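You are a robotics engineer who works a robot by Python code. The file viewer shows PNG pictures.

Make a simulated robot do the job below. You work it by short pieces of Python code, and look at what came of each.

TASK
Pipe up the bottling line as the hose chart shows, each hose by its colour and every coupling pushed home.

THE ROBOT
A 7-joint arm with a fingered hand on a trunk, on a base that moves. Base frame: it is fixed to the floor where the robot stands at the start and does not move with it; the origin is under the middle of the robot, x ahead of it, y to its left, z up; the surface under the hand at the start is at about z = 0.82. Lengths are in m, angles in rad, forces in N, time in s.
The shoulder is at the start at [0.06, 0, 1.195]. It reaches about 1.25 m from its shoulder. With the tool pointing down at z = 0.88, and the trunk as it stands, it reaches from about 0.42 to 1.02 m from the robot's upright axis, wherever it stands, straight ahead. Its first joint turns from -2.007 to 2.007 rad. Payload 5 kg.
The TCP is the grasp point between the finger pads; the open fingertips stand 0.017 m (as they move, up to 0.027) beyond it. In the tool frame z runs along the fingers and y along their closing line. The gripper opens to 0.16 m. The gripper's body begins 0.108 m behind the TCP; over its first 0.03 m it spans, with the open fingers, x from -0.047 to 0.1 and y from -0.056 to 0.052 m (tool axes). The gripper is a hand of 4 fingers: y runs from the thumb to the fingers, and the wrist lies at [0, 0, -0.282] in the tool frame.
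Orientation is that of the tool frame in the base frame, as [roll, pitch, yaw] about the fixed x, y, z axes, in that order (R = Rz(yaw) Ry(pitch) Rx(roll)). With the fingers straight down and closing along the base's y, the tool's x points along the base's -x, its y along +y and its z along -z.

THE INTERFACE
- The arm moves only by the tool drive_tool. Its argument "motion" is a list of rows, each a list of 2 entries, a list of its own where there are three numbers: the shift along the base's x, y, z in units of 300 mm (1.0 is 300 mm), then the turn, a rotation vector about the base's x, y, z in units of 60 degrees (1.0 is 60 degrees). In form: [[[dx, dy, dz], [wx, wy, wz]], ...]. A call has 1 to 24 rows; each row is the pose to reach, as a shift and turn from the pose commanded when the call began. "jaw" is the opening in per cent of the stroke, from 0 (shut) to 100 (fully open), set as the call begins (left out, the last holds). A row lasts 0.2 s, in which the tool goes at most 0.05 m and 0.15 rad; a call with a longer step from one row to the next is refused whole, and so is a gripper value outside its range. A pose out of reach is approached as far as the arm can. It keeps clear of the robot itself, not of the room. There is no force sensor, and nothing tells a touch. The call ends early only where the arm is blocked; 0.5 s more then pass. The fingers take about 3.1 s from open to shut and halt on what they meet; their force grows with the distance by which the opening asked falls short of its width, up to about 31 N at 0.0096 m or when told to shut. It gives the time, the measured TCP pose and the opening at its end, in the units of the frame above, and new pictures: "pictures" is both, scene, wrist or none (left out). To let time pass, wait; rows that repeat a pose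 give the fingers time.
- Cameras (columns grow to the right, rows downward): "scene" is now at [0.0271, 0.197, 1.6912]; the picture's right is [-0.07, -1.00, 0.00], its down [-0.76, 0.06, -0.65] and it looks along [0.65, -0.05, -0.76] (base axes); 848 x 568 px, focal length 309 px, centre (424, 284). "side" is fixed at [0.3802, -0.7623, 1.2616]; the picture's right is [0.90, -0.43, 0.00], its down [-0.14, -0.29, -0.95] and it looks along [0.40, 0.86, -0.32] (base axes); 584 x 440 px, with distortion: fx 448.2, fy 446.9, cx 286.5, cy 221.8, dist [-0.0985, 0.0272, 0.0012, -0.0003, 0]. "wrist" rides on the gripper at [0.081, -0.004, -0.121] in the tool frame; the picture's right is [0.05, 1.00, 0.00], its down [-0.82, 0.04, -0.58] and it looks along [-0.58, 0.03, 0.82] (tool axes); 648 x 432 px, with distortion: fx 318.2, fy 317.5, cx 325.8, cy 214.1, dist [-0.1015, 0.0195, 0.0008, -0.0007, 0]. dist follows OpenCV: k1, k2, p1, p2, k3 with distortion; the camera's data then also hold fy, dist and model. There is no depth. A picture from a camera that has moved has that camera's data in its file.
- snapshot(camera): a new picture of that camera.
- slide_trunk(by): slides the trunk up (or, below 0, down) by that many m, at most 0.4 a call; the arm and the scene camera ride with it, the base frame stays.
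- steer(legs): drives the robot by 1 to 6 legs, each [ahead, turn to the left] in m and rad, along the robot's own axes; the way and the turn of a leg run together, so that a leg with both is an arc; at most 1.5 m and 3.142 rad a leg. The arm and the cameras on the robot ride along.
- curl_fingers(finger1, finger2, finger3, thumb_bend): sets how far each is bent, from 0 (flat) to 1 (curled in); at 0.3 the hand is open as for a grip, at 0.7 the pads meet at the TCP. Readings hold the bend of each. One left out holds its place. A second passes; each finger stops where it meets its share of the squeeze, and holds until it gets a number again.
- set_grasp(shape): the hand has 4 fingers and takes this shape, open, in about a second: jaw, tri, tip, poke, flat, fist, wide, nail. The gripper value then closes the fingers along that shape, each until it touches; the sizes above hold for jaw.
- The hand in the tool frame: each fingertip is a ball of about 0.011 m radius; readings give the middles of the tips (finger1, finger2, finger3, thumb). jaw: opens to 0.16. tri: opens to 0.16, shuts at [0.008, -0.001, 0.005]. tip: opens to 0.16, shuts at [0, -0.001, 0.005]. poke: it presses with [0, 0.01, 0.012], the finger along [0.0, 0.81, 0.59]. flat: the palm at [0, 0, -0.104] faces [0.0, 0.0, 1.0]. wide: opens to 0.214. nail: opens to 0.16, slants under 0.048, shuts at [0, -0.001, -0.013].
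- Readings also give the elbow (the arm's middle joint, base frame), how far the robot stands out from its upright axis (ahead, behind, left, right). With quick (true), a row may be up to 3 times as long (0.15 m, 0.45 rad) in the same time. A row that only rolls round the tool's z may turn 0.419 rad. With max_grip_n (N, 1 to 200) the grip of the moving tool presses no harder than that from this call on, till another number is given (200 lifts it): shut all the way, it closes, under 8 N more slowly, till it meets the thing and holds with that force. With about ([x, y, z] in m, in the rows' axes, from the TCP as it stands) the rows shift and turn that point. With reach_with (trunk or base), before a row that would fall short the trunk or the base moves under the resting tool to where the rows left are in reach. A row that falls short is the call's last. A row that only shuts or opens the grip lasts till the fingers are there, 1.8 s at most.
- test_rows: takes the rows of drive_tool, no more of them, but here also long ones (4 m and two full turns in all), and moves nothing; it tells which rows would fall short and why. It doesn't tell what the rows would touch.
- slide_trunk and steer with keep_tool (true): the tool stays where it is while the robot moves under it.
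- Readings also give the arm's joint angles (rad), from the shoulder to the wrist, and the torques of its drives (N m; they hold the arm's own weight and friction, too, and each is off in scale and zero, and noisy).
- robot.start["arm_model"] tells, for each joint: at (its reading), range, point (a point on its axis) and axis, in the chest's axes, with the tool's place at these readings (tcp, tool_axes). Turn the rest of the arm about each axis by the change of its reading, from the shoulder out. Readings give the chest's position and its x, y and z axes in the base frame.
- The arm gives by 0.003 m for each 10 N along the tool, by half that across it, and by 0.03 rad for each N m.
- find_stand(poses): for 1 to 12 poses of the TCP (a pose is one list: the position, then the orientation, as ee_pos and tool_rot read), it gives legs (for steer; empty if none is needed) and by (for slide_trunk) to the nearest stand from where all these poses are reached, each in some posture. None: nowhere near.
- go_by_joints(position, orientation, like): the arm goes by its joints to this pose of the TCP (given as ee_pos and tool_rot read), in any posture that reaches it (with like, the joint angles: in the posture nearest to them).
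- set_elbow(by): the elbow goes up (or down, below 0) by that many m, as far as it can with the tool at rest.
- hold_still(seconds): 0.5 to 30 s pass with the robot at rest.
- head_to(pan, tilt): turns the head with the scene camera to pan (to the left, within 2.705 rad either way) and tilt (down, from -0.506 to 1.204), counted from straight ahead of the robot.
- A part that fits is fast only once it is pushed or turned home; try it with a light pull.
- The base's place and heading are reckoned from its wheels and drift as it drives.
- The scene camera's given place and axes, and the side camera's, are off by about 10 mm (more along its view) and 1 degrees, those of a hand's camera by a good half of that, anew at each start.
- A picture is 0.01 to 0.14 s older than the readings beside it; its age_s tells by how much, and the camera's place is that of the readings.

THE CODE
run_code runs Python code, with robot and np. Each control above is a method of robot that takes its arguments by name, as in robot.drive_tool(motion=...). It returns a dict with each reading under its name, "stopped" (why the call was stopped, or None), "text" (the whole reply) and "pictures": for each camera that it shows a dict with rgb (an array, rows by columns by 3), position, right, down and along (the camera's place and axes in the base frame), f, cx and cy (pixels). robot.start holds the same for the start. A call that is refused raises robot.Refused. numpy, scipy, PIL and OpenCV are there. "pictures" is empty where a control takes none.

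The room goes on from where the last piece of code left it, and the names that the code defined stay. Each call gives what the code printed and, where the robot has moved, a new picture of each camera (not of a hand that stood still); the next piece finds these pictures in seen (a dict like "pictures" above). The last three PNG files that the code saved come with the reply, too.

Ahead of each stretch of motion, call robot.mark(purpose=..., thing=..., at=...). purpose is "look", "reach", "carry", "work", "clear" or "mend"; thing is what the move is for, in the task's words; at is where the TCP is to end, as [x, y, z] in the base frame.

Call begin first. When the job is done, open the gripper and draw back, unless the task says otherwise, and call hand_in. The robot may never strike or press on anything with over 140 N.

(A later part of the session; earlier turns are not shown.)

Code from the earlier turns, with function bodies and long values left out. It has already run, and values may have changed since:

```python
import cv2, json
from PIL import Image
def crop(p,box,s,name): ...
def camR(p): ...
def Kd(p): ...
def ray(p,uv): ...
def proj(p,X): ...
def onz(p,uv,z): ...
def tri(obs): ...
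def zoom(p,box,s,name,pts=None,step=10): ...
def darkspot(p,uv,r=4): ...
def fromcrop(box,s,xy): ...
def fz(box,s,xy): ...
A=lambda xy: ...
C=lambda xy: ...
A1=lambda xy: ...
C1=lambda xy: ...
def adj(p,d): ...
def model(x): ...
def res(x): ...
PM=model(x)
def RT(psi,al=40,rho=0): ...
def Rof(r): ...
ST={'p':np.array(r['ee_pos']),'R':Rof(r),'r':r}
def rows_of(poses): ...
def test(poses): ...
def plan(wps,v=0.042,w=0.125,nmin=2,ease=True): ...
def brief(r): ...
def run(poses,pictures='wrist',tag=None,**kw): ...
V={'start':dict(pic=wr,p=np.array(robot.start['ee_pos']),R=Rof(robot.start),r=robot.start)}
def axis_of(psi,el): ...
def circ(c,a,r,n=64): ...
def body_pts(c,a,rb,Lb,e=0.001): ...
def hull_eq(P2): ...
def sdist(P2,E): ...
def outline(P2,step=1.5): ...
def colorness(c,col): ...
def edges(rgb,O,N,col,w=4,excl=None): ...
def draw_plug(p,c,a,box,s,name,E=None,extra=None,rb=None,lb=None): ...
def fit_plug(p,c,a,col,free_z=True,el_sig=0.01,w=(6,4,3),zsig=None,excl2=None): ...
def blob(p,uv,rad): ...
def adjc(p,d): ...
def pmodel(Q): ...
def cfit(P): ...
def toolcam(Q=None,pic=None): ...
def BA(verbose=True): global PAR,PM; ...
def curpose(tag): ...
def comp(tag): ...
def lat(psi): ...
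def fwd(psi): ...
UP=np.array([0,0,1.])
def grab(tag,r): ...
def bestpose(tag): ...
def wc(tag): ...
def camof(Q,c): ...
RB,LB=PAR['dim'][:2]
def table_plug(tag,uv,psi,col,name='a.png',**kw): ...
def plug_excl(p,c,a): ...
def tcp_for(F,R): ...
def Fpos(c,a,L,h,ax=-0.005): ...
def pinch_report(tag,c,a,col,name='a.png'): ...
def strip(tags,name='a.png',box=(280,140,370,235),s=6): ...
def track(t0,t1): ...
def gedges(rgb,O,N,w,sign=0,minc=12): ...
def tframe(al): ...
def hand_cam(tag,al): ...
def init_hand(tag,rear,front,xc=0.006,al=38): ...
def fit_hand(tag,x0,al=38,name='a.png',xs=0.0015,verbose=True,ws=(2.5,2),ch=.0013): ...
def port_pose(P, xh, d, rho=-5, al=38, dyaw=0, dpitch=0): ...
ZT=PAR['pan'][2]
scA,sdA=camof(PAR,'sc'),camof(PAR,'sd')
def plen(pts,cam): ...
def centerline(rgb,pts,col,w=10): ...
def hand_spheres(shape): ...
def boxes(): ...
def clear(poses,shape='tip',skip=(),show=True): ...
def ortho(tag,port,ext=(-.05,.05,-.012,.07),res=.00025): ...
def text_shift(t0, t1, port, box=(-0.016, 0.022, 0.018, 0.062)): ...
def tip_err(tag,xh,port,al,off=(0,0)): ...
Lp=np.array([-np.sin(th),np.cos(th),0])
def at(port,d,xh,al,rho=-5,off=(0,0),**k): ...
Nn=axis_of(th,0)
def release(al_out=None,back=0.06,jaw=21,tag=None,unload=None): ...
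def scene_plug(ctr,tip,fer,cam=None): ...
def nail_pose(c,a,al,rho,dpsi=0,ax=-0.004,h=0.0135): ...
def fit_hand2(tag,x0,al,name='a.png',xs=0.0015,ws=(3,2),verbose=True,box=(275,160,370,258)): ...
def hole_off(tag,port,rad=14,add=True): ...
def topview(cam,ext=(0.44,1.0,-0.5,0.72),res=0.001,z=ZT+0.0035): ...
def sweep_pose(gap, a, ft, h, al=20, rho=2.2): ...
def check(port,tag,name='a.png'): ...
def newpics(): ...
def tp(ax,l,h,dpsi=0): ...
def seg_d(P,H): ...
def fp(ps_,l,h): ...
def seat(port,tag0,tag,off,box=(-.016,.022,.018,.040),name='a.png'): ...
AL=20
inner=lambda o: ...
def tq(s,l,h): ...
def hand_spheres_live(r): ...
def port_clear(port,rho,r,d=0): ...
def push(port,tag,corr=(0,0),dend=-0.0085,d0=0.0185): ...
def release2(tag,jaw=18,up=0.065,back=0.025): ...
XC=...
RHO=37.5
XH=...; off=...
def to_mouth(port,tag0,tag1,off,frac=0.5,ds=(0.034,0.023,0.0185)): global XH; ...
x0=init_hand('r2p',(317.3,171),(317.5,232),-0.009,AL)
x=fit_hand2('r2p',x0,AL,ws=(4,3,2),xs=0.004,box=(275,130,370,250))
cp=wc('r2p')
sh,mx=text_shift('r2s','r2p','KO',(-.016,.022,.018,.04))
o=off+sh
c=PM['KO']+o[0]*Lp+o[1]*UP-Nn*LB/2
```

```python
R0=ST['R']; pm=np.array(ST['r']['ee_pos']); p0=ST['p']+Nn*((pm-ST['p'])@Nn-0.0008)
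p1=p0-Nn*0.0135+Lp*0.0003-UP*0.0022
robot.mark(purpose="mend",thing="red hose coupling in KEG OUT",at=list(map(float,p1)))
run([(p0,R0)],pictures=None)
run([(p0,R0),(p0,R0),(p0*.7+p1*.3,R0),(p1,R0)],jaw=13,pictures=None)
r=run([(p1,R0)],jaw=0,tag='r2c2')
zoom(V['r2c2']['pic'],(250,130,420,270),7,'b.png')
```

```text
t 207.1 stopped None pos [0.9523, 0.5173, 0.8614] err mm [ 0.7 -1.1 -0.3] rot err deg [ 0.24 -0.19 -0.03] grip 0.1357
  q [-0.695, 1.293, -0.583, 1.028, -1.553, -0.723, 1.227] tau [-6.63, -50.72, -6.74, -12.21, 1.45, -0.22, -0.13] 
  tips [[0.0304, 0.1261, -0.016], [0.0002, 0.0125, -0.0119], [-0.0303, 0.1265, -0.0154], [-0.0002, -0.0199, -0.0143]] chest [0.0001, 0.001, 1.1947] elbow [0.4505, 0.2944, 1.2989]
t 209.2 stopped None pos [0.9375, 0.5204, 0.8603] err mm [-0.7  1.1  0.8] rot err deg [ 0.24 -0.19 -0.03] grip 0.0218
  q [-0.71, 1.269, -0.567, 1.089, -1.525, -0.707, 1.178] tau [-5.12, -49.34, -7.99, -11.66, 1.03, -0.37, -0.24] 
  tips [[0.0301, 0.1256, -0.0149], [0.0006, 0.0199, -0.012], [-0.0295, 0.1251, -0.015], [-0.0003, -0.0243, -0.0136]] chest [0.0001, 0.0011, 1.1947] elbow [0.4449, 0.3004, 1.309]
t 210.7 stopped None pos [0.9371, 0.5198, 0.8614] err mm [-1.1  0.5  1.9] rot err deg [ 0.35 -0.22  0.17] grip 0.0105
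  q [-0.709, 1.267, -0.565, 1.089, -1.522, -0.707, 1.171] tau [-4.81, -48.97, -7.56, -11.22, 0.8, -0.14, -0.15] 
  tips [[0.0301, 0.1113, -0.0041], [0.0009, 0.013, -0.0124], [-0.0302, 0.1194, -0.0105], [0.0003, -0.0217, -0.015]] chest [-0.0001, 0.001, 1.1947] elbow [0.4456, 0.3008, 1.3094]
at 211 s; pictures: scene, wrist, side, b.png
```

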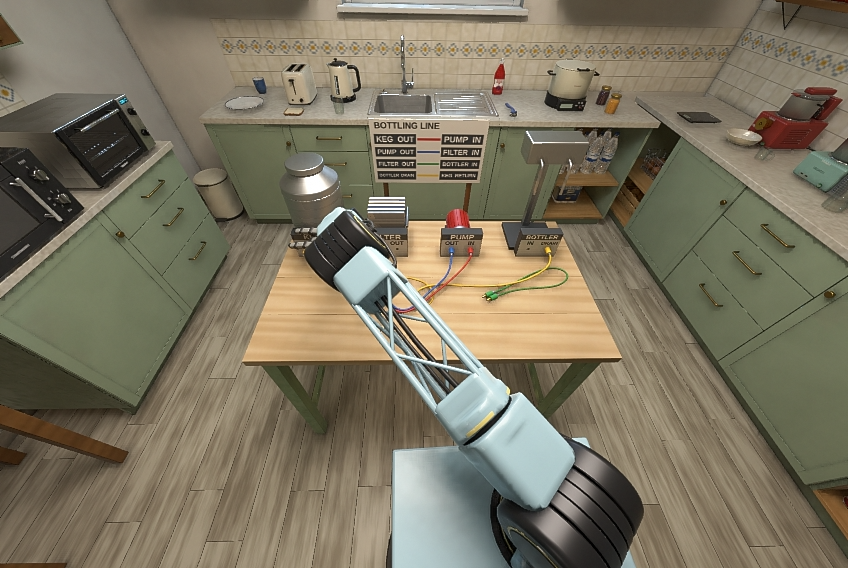

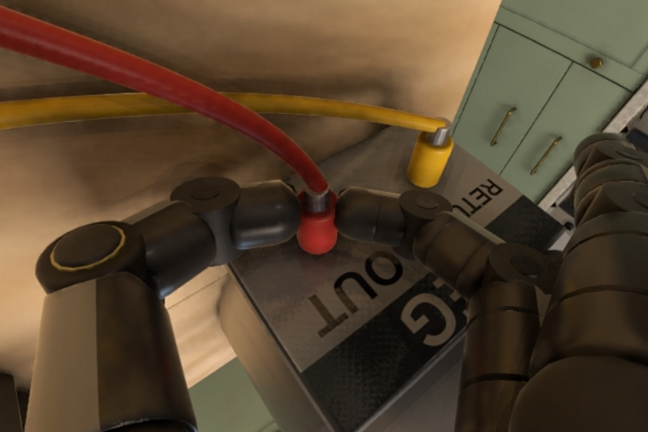

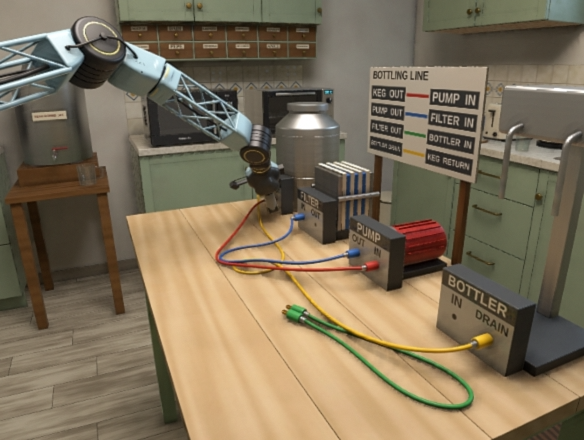

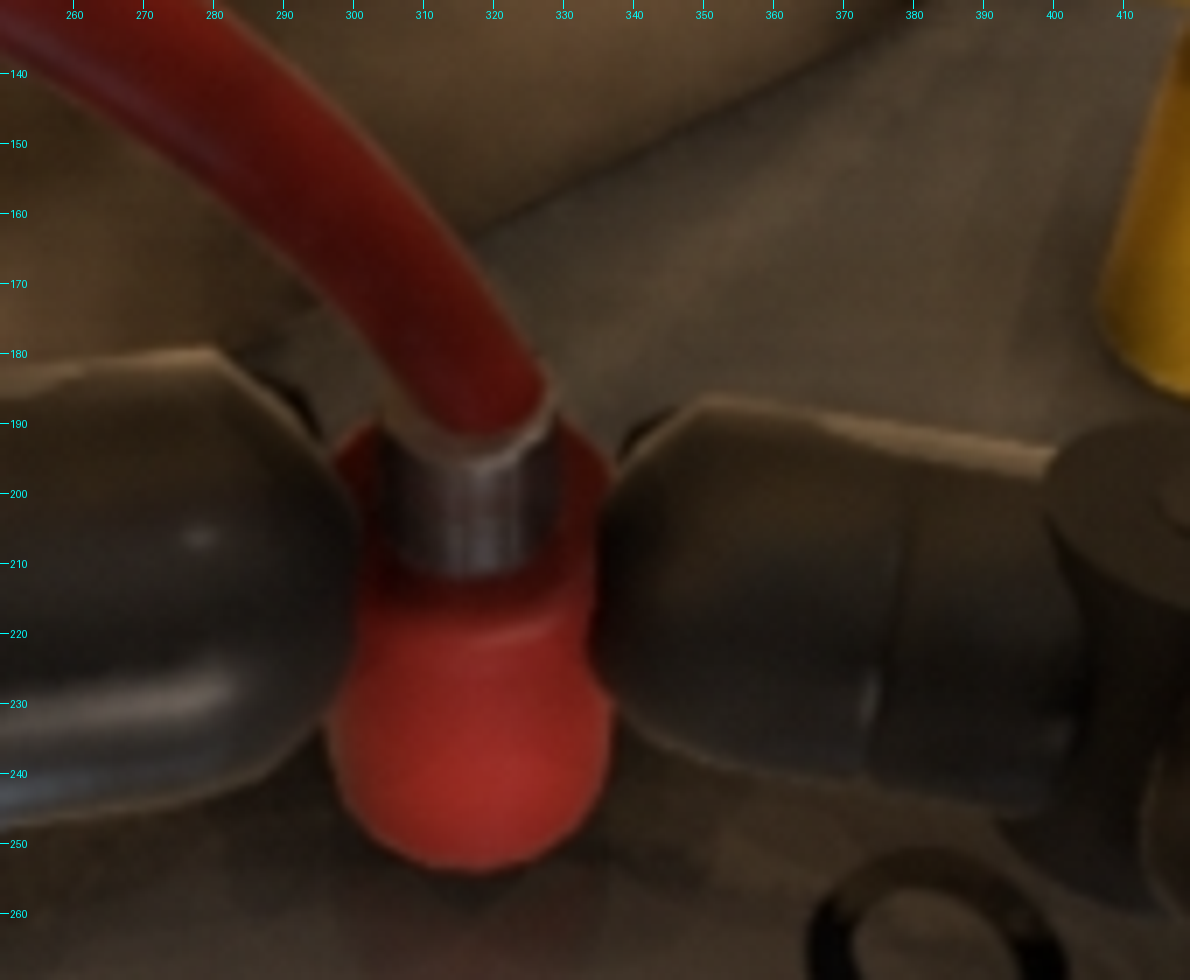

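```python
x0=init_hand('r2c2',(316,203),(316.5,254),0.005,AL); XH=fit_hand2('r2c2',x0,AL,xs=0.004,name='b.png',box=(275,170,370,265)); face,tip=tip_err('r2c2',XH,'KO',AL)
robot.mark(purpose="work",thing="red hose coupling into KEG OUT",at=list(map(float,p1+Nn*0.006)))
r=run([(p1+Nn*d,R0) for d in (0.004,0.009,0.0135)],tag='r2p2')
x=fit_hand2('r2p2',XH,AL,ws=(5,3,2),xs=0.004,box=(275,165,370,265))
print('lag mm',(ST['p']-np.array(r['ee_pos']))@Nn*1e3); tip_err('r2p2',x,'KO',AL)
```

```text
r2c2 c mm [ 4.7 -3.  10.2] yaw,pitch [1.9 0.6] tip [31.5 -2.1 10.5] 79 29 30 0 rms 0.3 pin bias None pads [-5.2 12.7]
face gap 6.3 mm; tip left -1.1 up 3.0; yaw 0.8 pitch 0.3
t 211.8 stopped None pos [0.9438, 0.5207, 0.8612] err mm [-7.9  2.   1.7] rot err deg [ 0.8  -0.46  0.35] grip 0.0106
  q [-0.696, 1.283, -0.564, 1.059, -1.524, -0.71, 1.178] tau [3.06, -52.73, -14.18, -14.47, 2.3, 4.08, -0.23] 
  tips [[0.03, 0.0998, 0.0026], [0.0009, 0.013, -0.0124], [-0.0302, 0.1194, -0.0105], [0.0003, -0.0217, -0.015]] chest [-0.0013, 0.0011, 1.1949] elbow [0.4544, 0.2982, 1.3009]
r2p2 c mm [ 2.1 -3.4 11.1] yaw,pitch [1.6 1.3] tip [29.  -2.6 11.7] 74 28 21 9 rms 0.27 pin bias -0.3 pads [-5.2 12.7]
lag mm 7.929880070958519
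face gap 3.1 mm; tip left -1.1 up 3.4; yaw 0.3 pitch 0.9
at 212 s; pictures: scene, wrist, side, b.png, a.png
```

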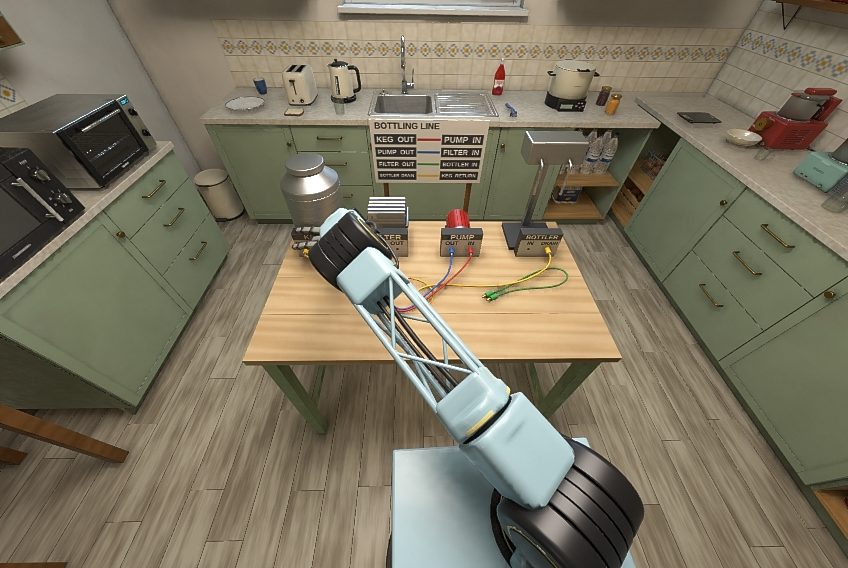

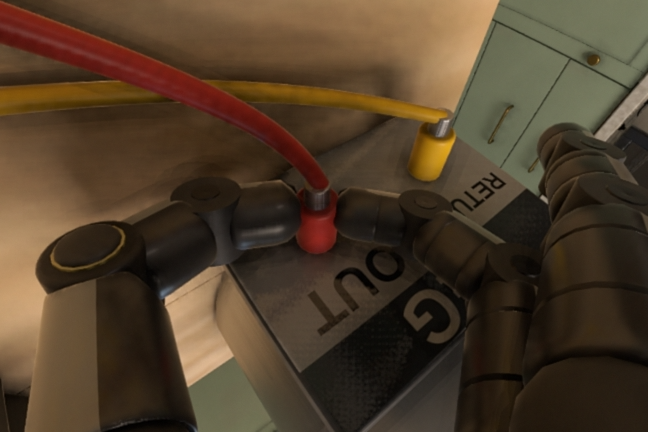

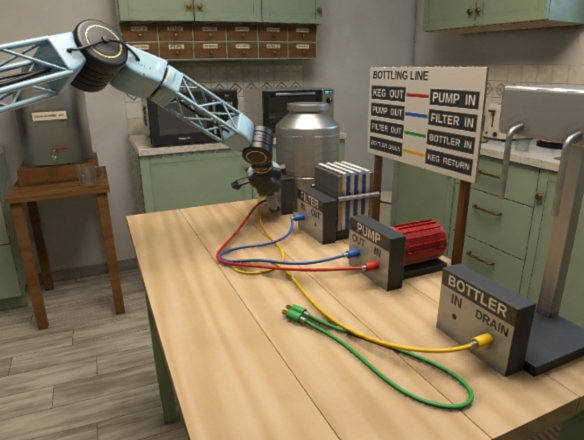

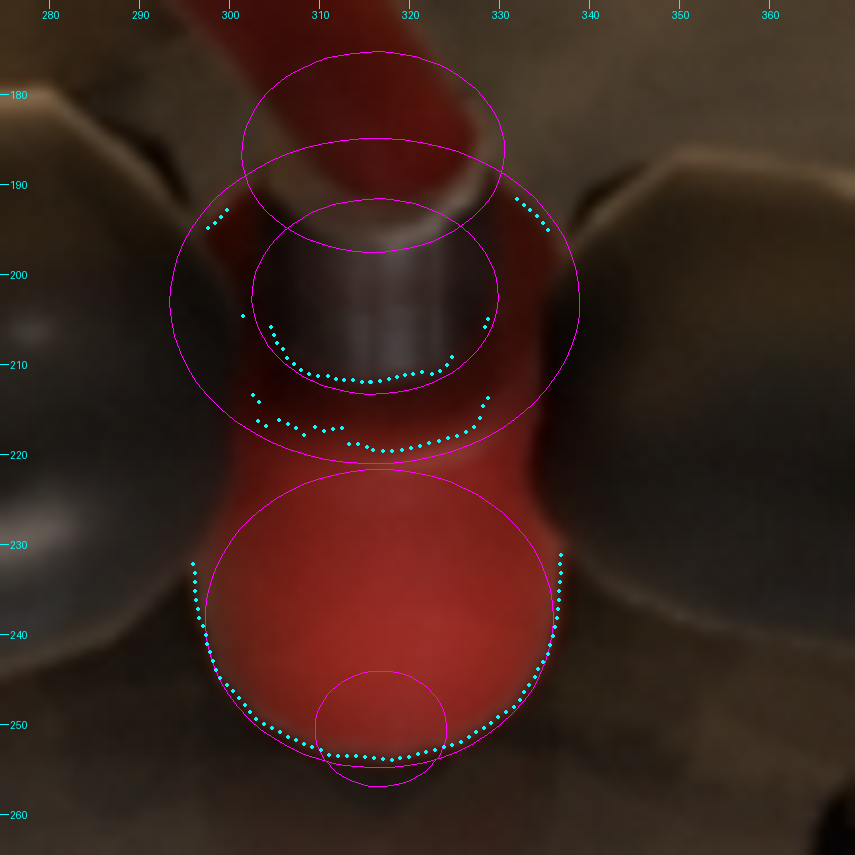

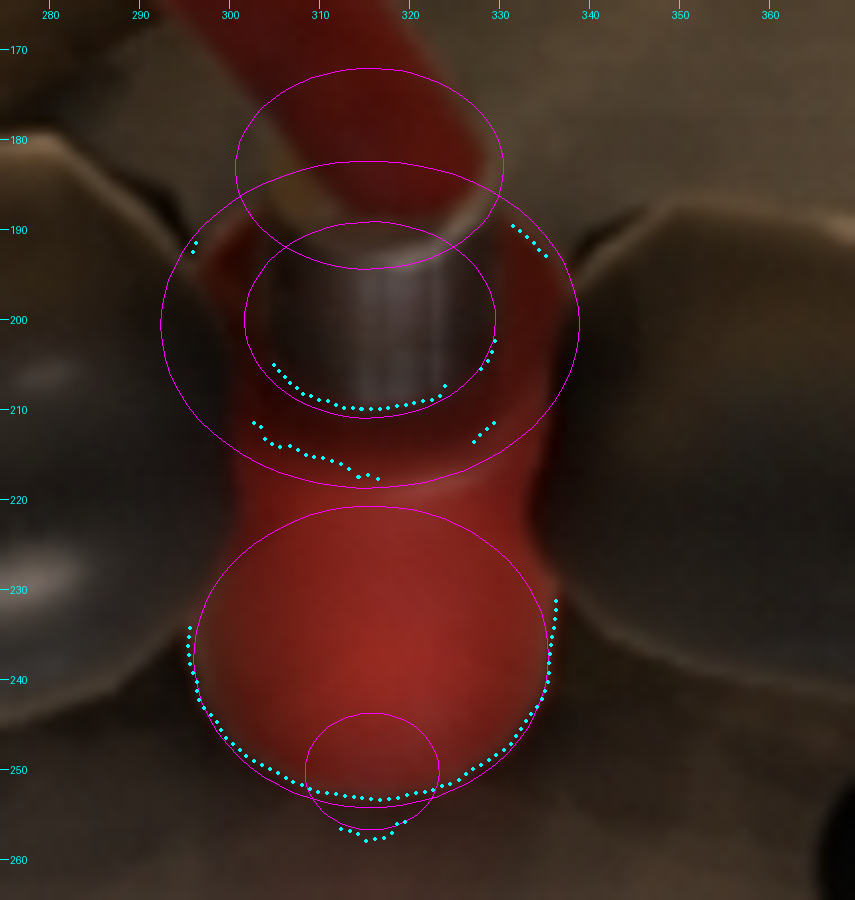

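```python
for tg,nm in (('r2c2','b.png'),('r2p2','a.png')):
    cp=wc(tg); sh,mx=text_shift('r2s',tg,'KO',(-.016,.022,.018,.04)); print(sh,mx)
    o=off+sh; c=PM['KO']+o[0]*Lp+o[1]*UP-Nn*LB/2
    im=draw_plug(cp,c,Nn,(270,100,480,280),5,nm,extra=[circ(PM['KR']+sh[0]*Lp+sh[1]*UP-Nn*s_,Nn,RB) for s_ in (0,LB)])
    print(np.round(proj(cp,c-Nn*.001)-proj(cp,c),2))
```

```text
[0.0005 0.    ] 0.8784351348876953
[ 0.02 -1.21]
[0.0008 0.    ] 0.8228822946548462
[ 0.03 -1.29]
at 212 s; pictures: b.png, a.png
```

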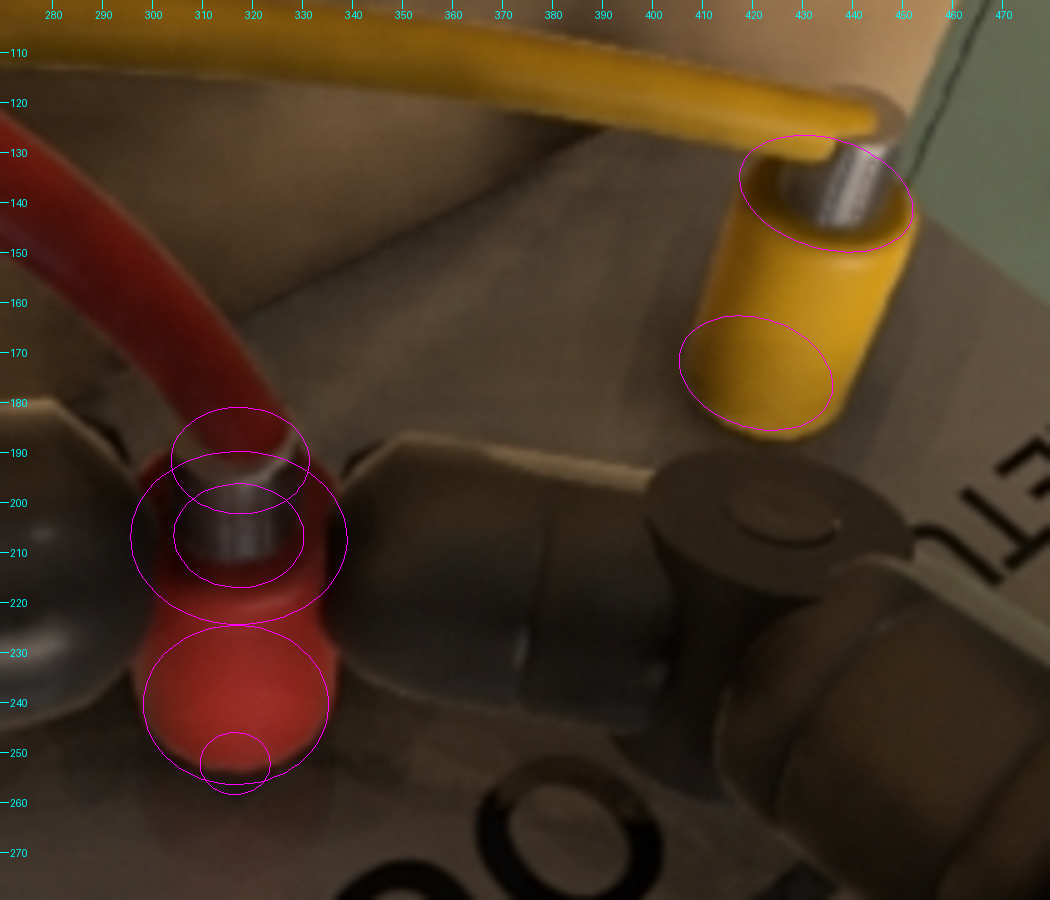

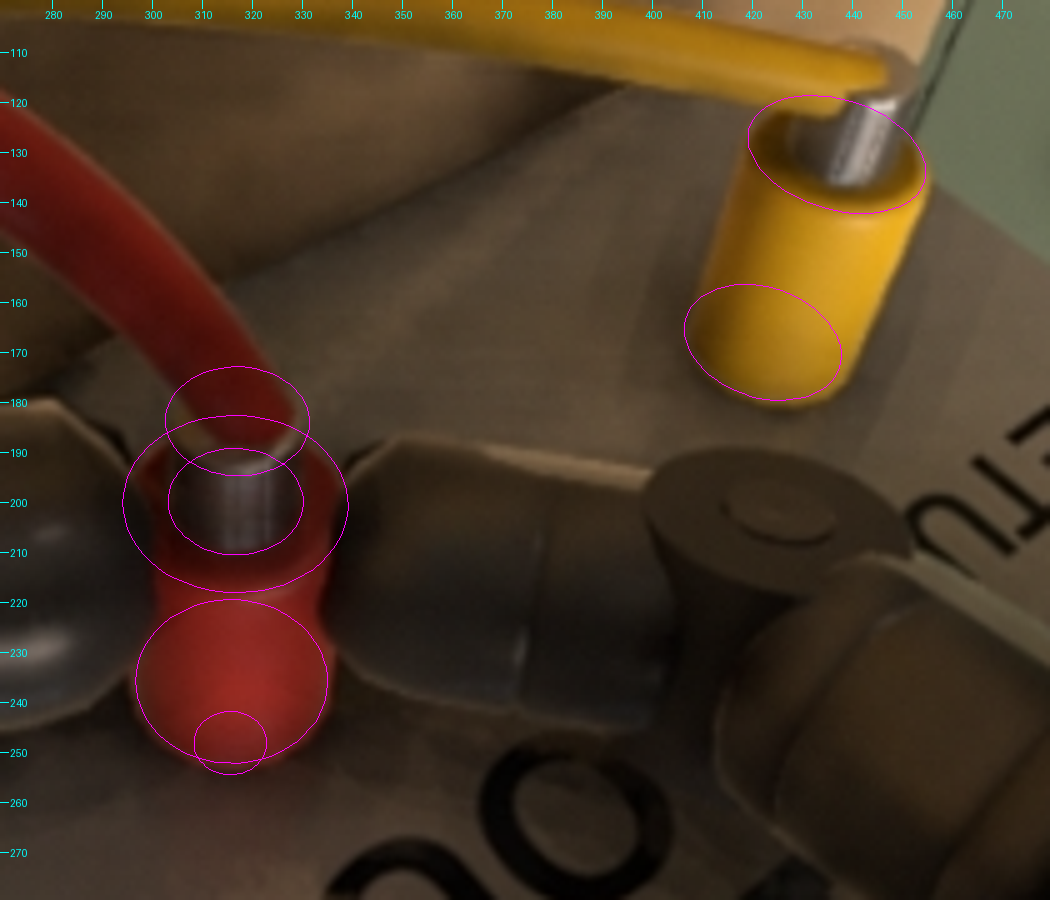

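```python
r=run([(p1+Nn*0.016,R0)],tag='r2p3')
def track(t0,t1,box,m=10):
    g=lambda t:cv2.resize(V[t]['pic']['rgb'].astype(np.float32),None,fx=4,fy=4,interpolation=cv2.INTER_CUBIC)
    A,Bm=g(t0),g(t1); x0,y0,x1,y1=[4*b for b in box]; m*=4
    _,mx,_,loc=cv2.minMaxLoc(cv2.matchTemplate(Bm[y0-m:y1+m,x0-m:x1+m],A[y0:y1,x0:x1],cv2.TM_CCOEFF_NORMED)); return (np.array(loc)-m)/4,round(mx,2)
print('red front',track('r2p2','r2p3',(304,240,328,258)),'red ferrule',track('r2p2','r2p3',(305,185,328,220)),'yellow front',track('r2p2','r2p3',(408,160,442,184)),'text',track('r2p2','r2p3',(305,285,365,340)))
print('lag mm',(ST['p']-np.array(r['ee_pos']))@Nn*1e3)
```

```text
t 212.4 stopped None pos [0.9432, 0.5204, 0.8604] err mm [-10.9   1.8   0.9] rot err deg [ 0.77 -0.57  0.35] grip 0.0111
  q [-0.695, 1.286, -0.564, 1.054, -1.525, -0.71, 1.182] tau [7.73, -53.42, -14.51, -17.46, 2.98, 5.55, -0.27] 
  tips [[0.0303, 0.0961, 0.0047], [0.0004, 0.0122, -0.0124], [-0.0302, 0.1194, -0.0105], [0.0005, -0.0213, -0.0149]] chest [-0.0017, 0.001, 1.1949] elbow [0.4496, 0.2952, 1.3018]
red front (array([ 0.  , -0.25]), 1.0) red ferrule (array([ 0. , -0.5]), 0.99) yellow front (array([ 0.25, -0.5 ]), 1.0) text (array([0., 0.]), 1.0)
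lag mm 11.015881640138604
at 212 s; pictures: scene, wrist, side
```

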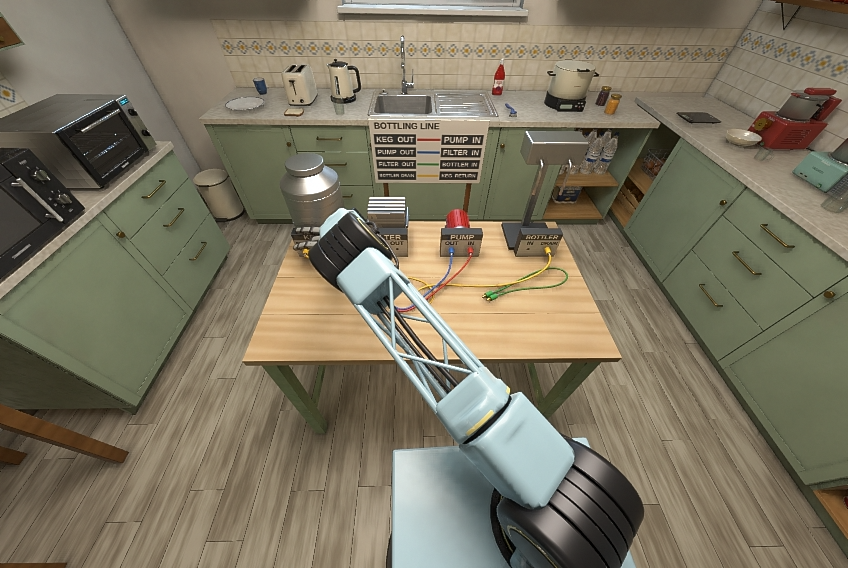

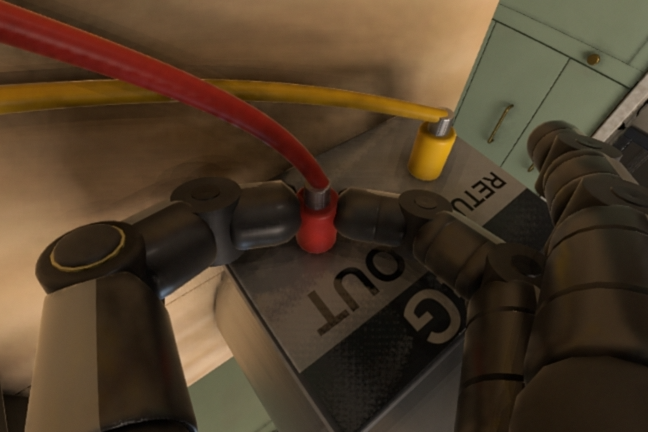

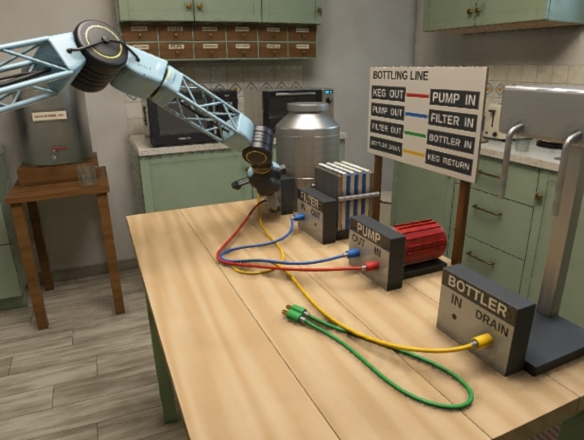

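```python
r=release2('ko_rel')
check('KO','ko_rel','b.png')
seat('KO','r2s','ko_rel',off)
newpics(); im1=topview(scA,ext=(0.55,0.97,-0.5,0.15),res=0.0007); im2=topview(sdA,ext=(0.55,0.97,-0.5,0.15),res=0.0007)
im=Image.new('RGB',(im1.width,im1.height*2)); im.paste(im1,(0,0)); im.paste(im2,(0,im1.height)); im.save('c.png')
```

```text
t 212.8 stopped None pos [0.9427, 0.5197, 0.8618] err mm [0.6 0.5 2.3] rot err deg [ 0.6  -0.53 -0.03] grip 0.01
  q [-0.702, 1.276, -0.564, 1.072, -1.52, -0.705, 1.173] tau [-2.39, -46.83, -8.89, -8.68, 0.32, 0.23, -0.15] 
  tips [[0.0296, 0.0953, 0.0036], [-0.0004, 0.0136, -0.0123], [-0.0297, 0.1183, -0.0088], [0.0005, -0.0213, -0.0149]] chest [-0.0001, -0.0012, 1.1948] elbow [0.4483, 0.2953, 1.3075]
t 215.5 stopped None pos [0.9144, 0.4805, 0.9109] err mm [-1.  -0.3 -0.1] rot err deg [ 0.13 -0.16 -0.12] grip 0.0289
  q [-0.721, 1.134, -0.572, 1.272, -1.513, -0.733, 1.084] tau [-3.98, -48.24, -8.74, -10.9, 1.36, -0.55, -0.47] 
  tips [[0.0299, 0.1248, -0.0153], [0.0003, 0.025, -0.0121], [-0.0303, 0.1233, -0.0133], [0.0005, -0.0269, -0.0143]] chest [-0.0, -0.0009, 1.1948] elbow [0.4252, 0.2895, 1.3758]
shift [ 1.5  -3.75] 0.81
1 mm out = px [ 0.03 -1.14]
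[0.0277 0.1976 1.6914]
at 216 s; pictures: scene, wrist, side, b.png, a.png, c.png
```

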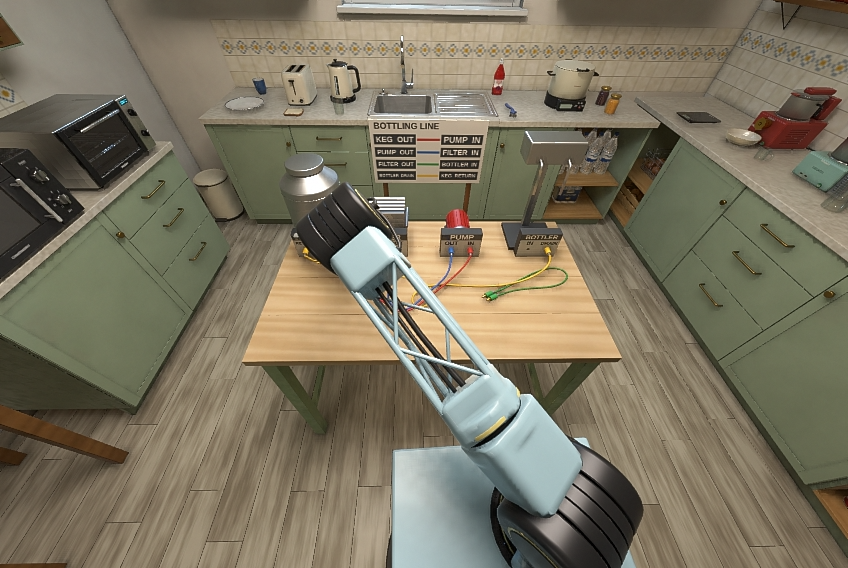

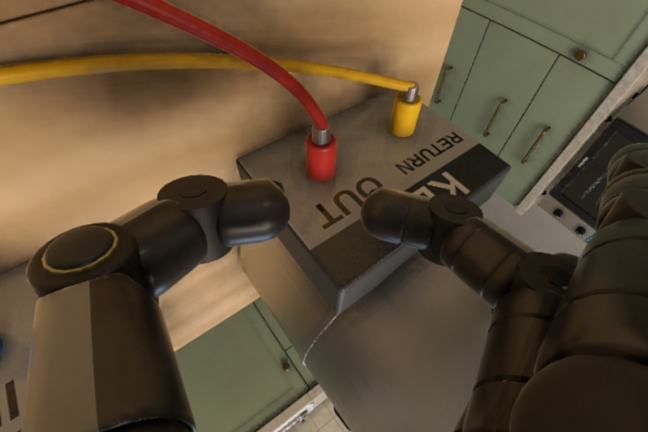

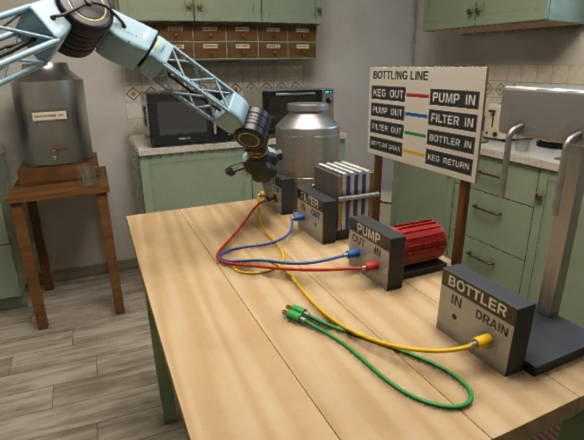

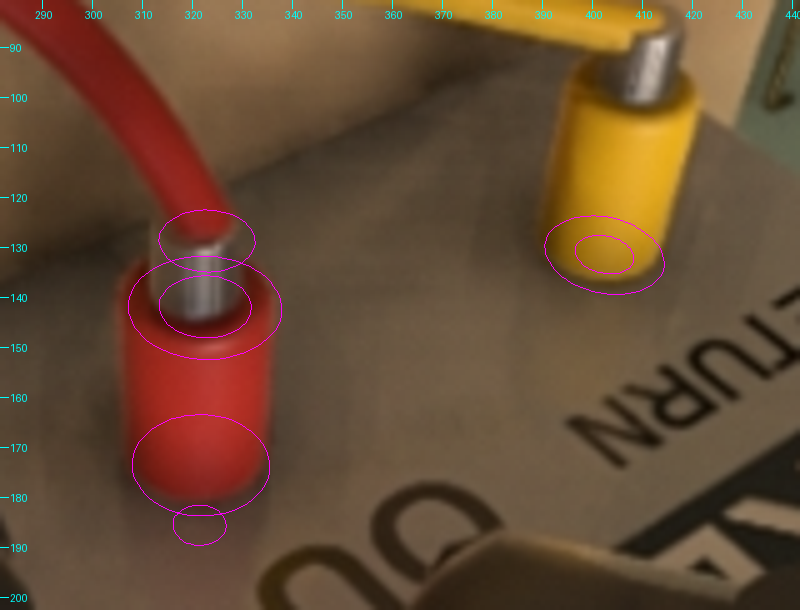

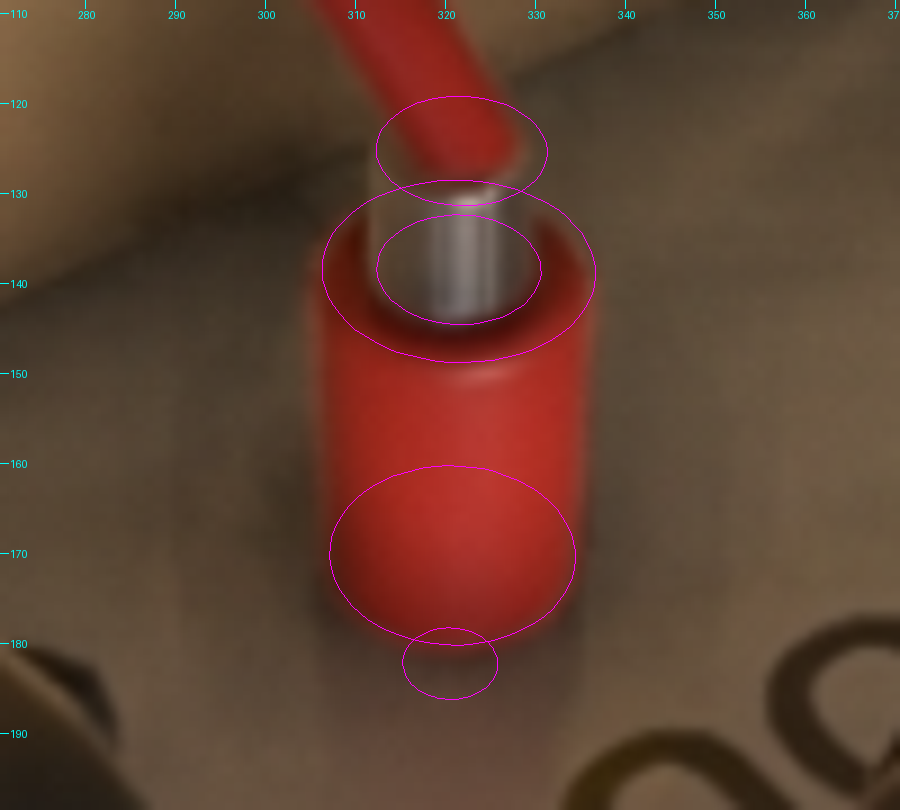

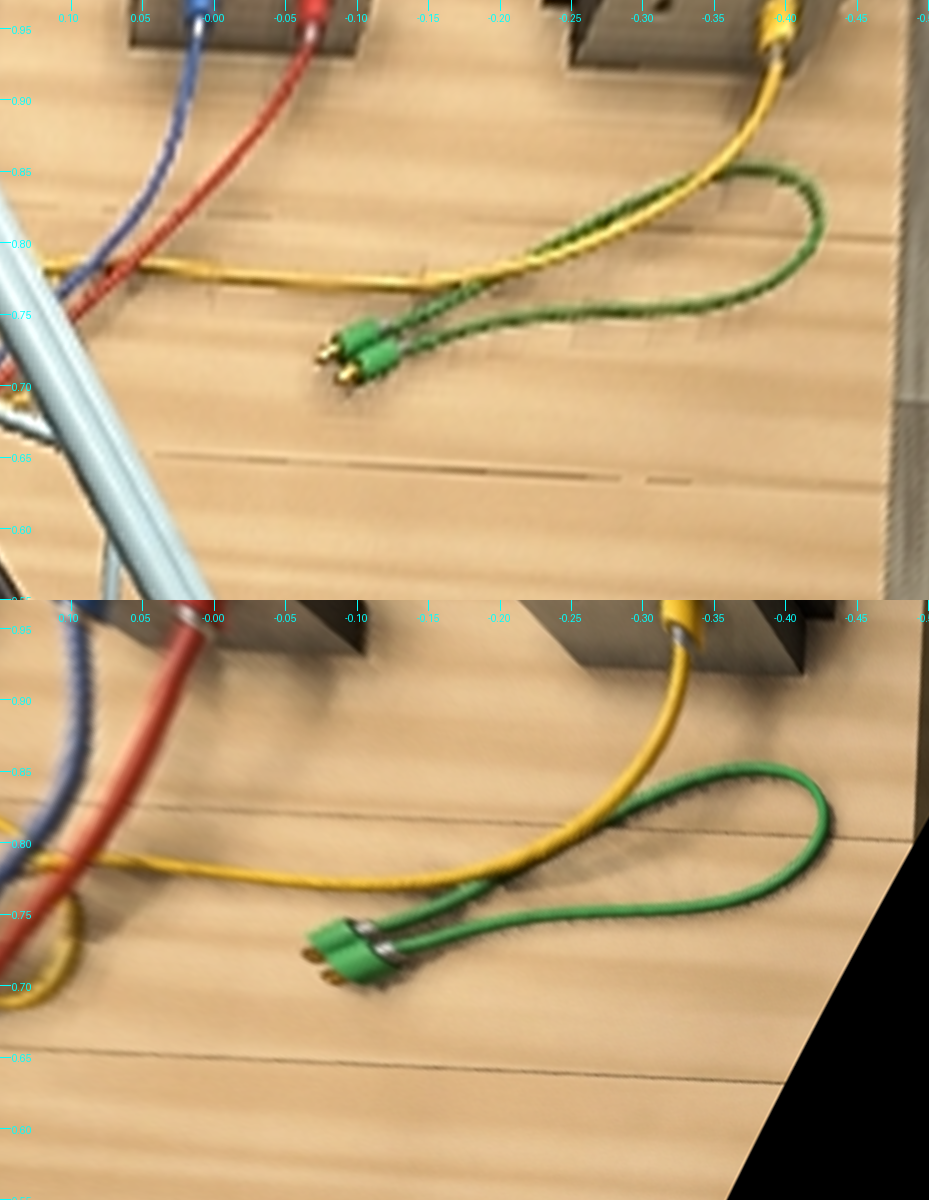

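```python
AL=20; TT=(-0.0003,-0.0569,0.004)
def tw(x,y,h,a=88,rho=5): return sweep_pose(np.array([x,y]),a,TT,h,al=AL,rho=rho)
pA,RA=tw(0.788,-0.362,0.05)
path=plan([(ST['p']+[-0.055,-0.03,0.035],RT(6,20,32)),((0.76,0.15,0.965),RT(42,20,18)),((0.73,-0.22,0.93),RT(80,20,7)),(pA,RA)],v=0.047,w=0.13)
stroke=[tw(0.788,-0.362,0.028),tw(0.787,-0.362,0.0165),tw(0.78,-0.362,0.014)]+[tw(x,np.interp(x,[0.56,0.78],[-0.38,-0.362]),0.0138,np.interp(x,[0.56,0.78],[75,88])) for x in (0.762,0.738,0.71,0.68,0.65,0.62,0.593,0.574,0.565)]
print(len(path)); clear(path,'tip'); clear(stroke,'tip',skip=('table',))
print(robot.test_rows(motion=rows_of(path[2::3]+stroke))['text'])
```

```text
22
clear: {}
clear: {}
every row is in reach
fingertips at the last pose, as now bent (base frame): [[0.381, -0.368, 0.859], [0.485, -0.365, 0.857], [0.399, -0.313, 0.877], [0.536, -0.379, 0.855]]
at 216 s; pictures: scene, wrist, side
```

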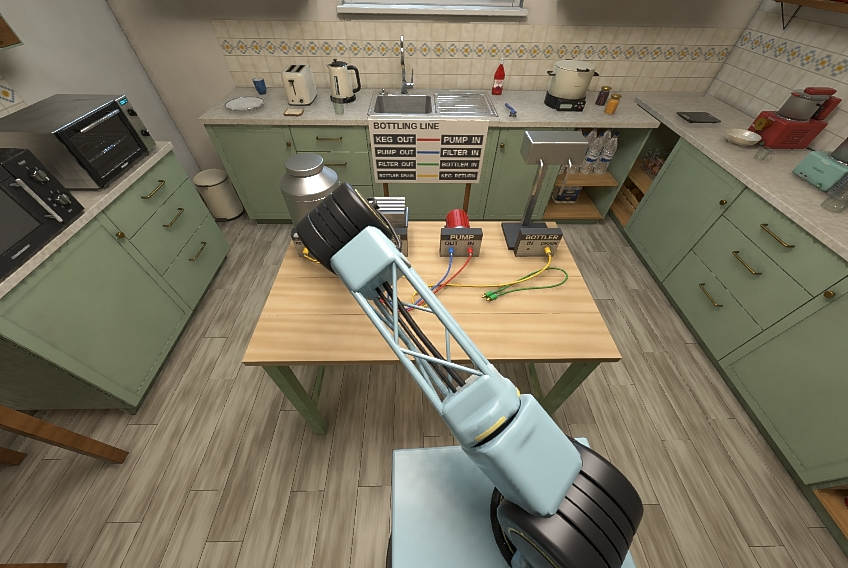

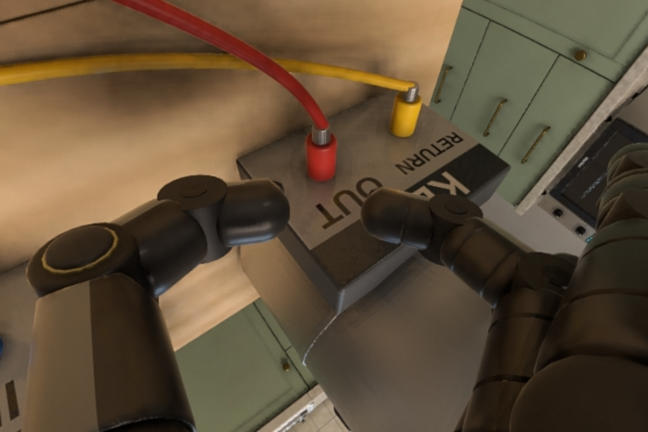

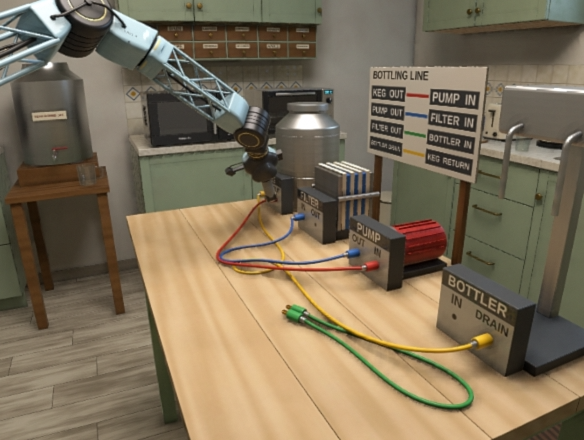

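```python
path=plan([(ST['p']+[-0.022,-0.012,0.042],RT(0,20,35)),((0.825,0.35,0.985),RT(18,20,26)),((0.75,0.08,0.975),RT(50,20,15)),((0.73,-0.22,0.93),RT(80,20,7)),(pA,RA)],v=0.047,w=0.13)
print(len(path)); clear(path,'tip')
robot.mark(purpose="reach",thing="green hose",at=list(map(float,pA)))
r=run(path,jaw=55,tag='g0')
cp=wc('g0'); print(r['fingertips'])
for uv in [(324,100)]: pass
```

```text
22
clear: {}
t 220.5 stopped None pos [0.7308, -0.3623, 0.8801] err mm [-0.8 -0.6  0.2] rot err deg [-0.14  0.16 -0.15] grip 0.0915
  q [0.218, 1.161, -0.698, 1.244, -2.248, -1.344, -1.018] tau [-4.46, -45.06, -10.0, -9.03, 0.14, -0.84, -0.18] 
  tips [[0.0299, 0.1248, -0.0153], [-0.0004, 0.054, 0.007], [-0.0303, 0.1233, -0.0133], [-0.0002, -0.0574, 0.0043]] chest [-0.0004, -0.0013, 1.1954] elbow [0.5152, -0.1306, 1.3643]
[[0.0299, 0.1248, -0.0153], [-0.0004, 0.054, 0.007], [-0.0303, 0.1233, -0.0133], [-0.0002, -0.0574, 0.0043]]
at 221 s; pictures: scene, wrist, side
```

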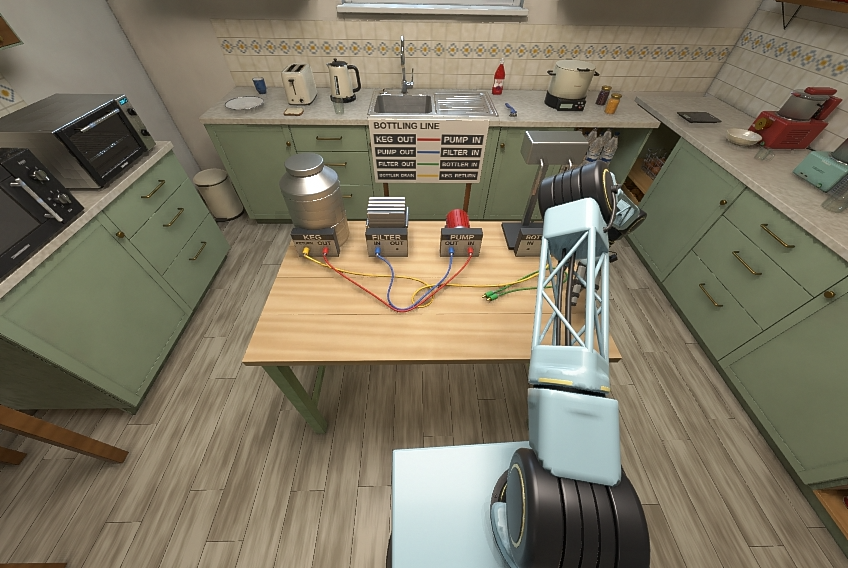

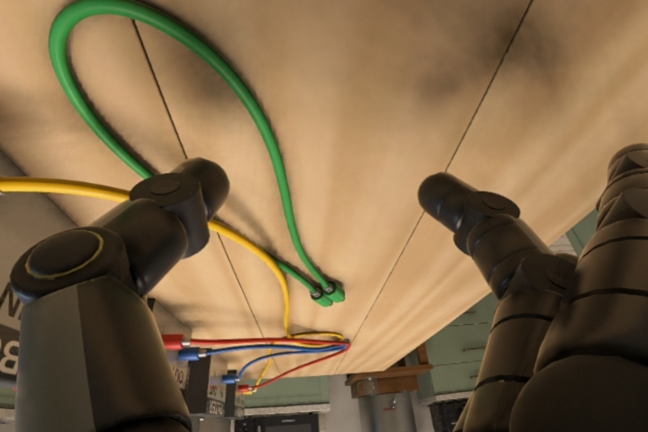

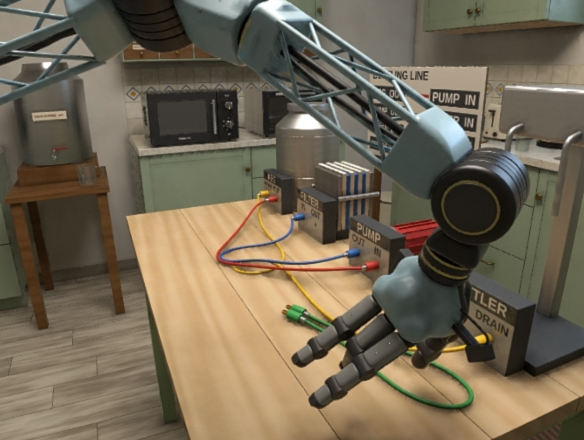

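```python
for uv in [(265,130),(240,88),(200,45),(150,14),(100,3),(62,40),(95,120)]: print(np.round(onz(cp,uv,ZT+.0035)[:2],3),end=' ')
robot.mark(purpose="work",thing="green hose, out from under the yellow hose",at=list(map(float,stroke[-1][0])))
r=run(stroke,tag='g0s')
```

```text
[ 0.76  -0.355] [ 0.769 -0.383] [ 0.783 -0.406] [ 0.799 -0.42 ] [ 0.818 -0.426] [ 0.842 -0.413] [ 0.851 -0.369] t 223.3 stopped None pos [0.5102, -0.3677, 0.8441] err mm [ 0.1 -0.8  0.4] rot err deg [-0.12 -0.26  0.08] grip 0.0885
  q [0.267, 0.998, -0.724, 1.84, -2.131, -1.079, -1.316] tau [-4.47, -34.76, -10.36, -6.76, -0.35, -0.81, -0.24] 
  tips [[0.0299, 0.1248, -0.0153], [-0.0004, 0.054, 0.007], [-0.0303, 0.1233, -0.0133], [-0.0002, -0.0574, 0.0043]] chest [-0.0005, -0.0014, 1.1954] elbow [0.4727, -0.1414, 1.4401]
at 223 s; pictures: scene, wrist, side
```

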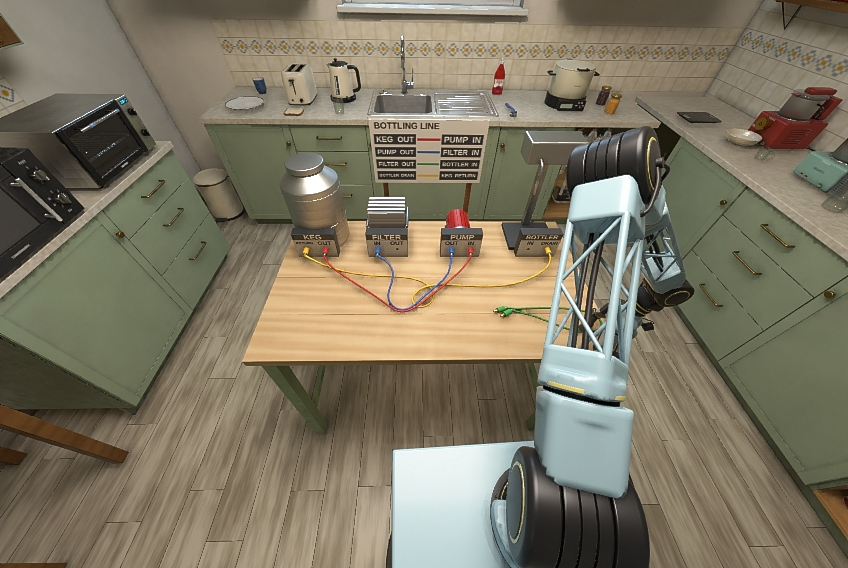

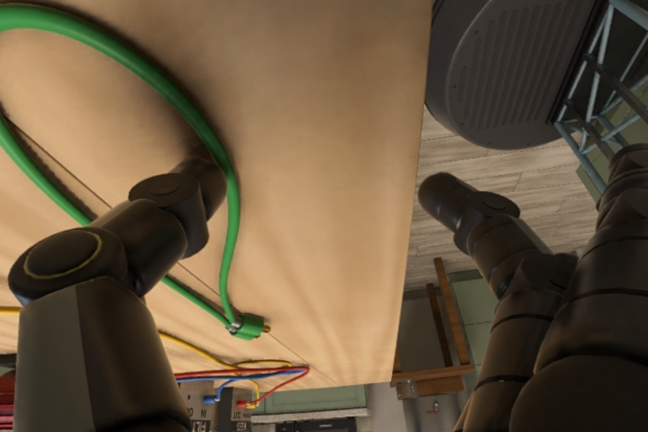

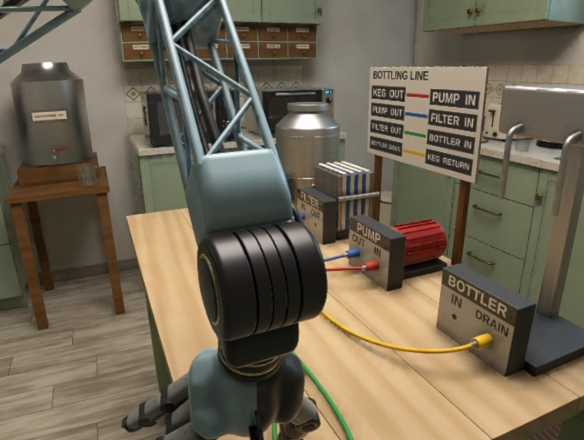

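```python
newpics(); cp=wc('g0s')
zoom(scA,(485,295,545,335),16,'a.png',step=5); zoom(cp,(190,270,300,355),9,'b.png')
topview(scA,ext=(0.45,0.85,-0.5,0.05),res=0.0006).save('c.png')
```

```text
[0.0269 0.1965 1.6922]
at 223 s; pictures: a.png, b.png, c.png
```

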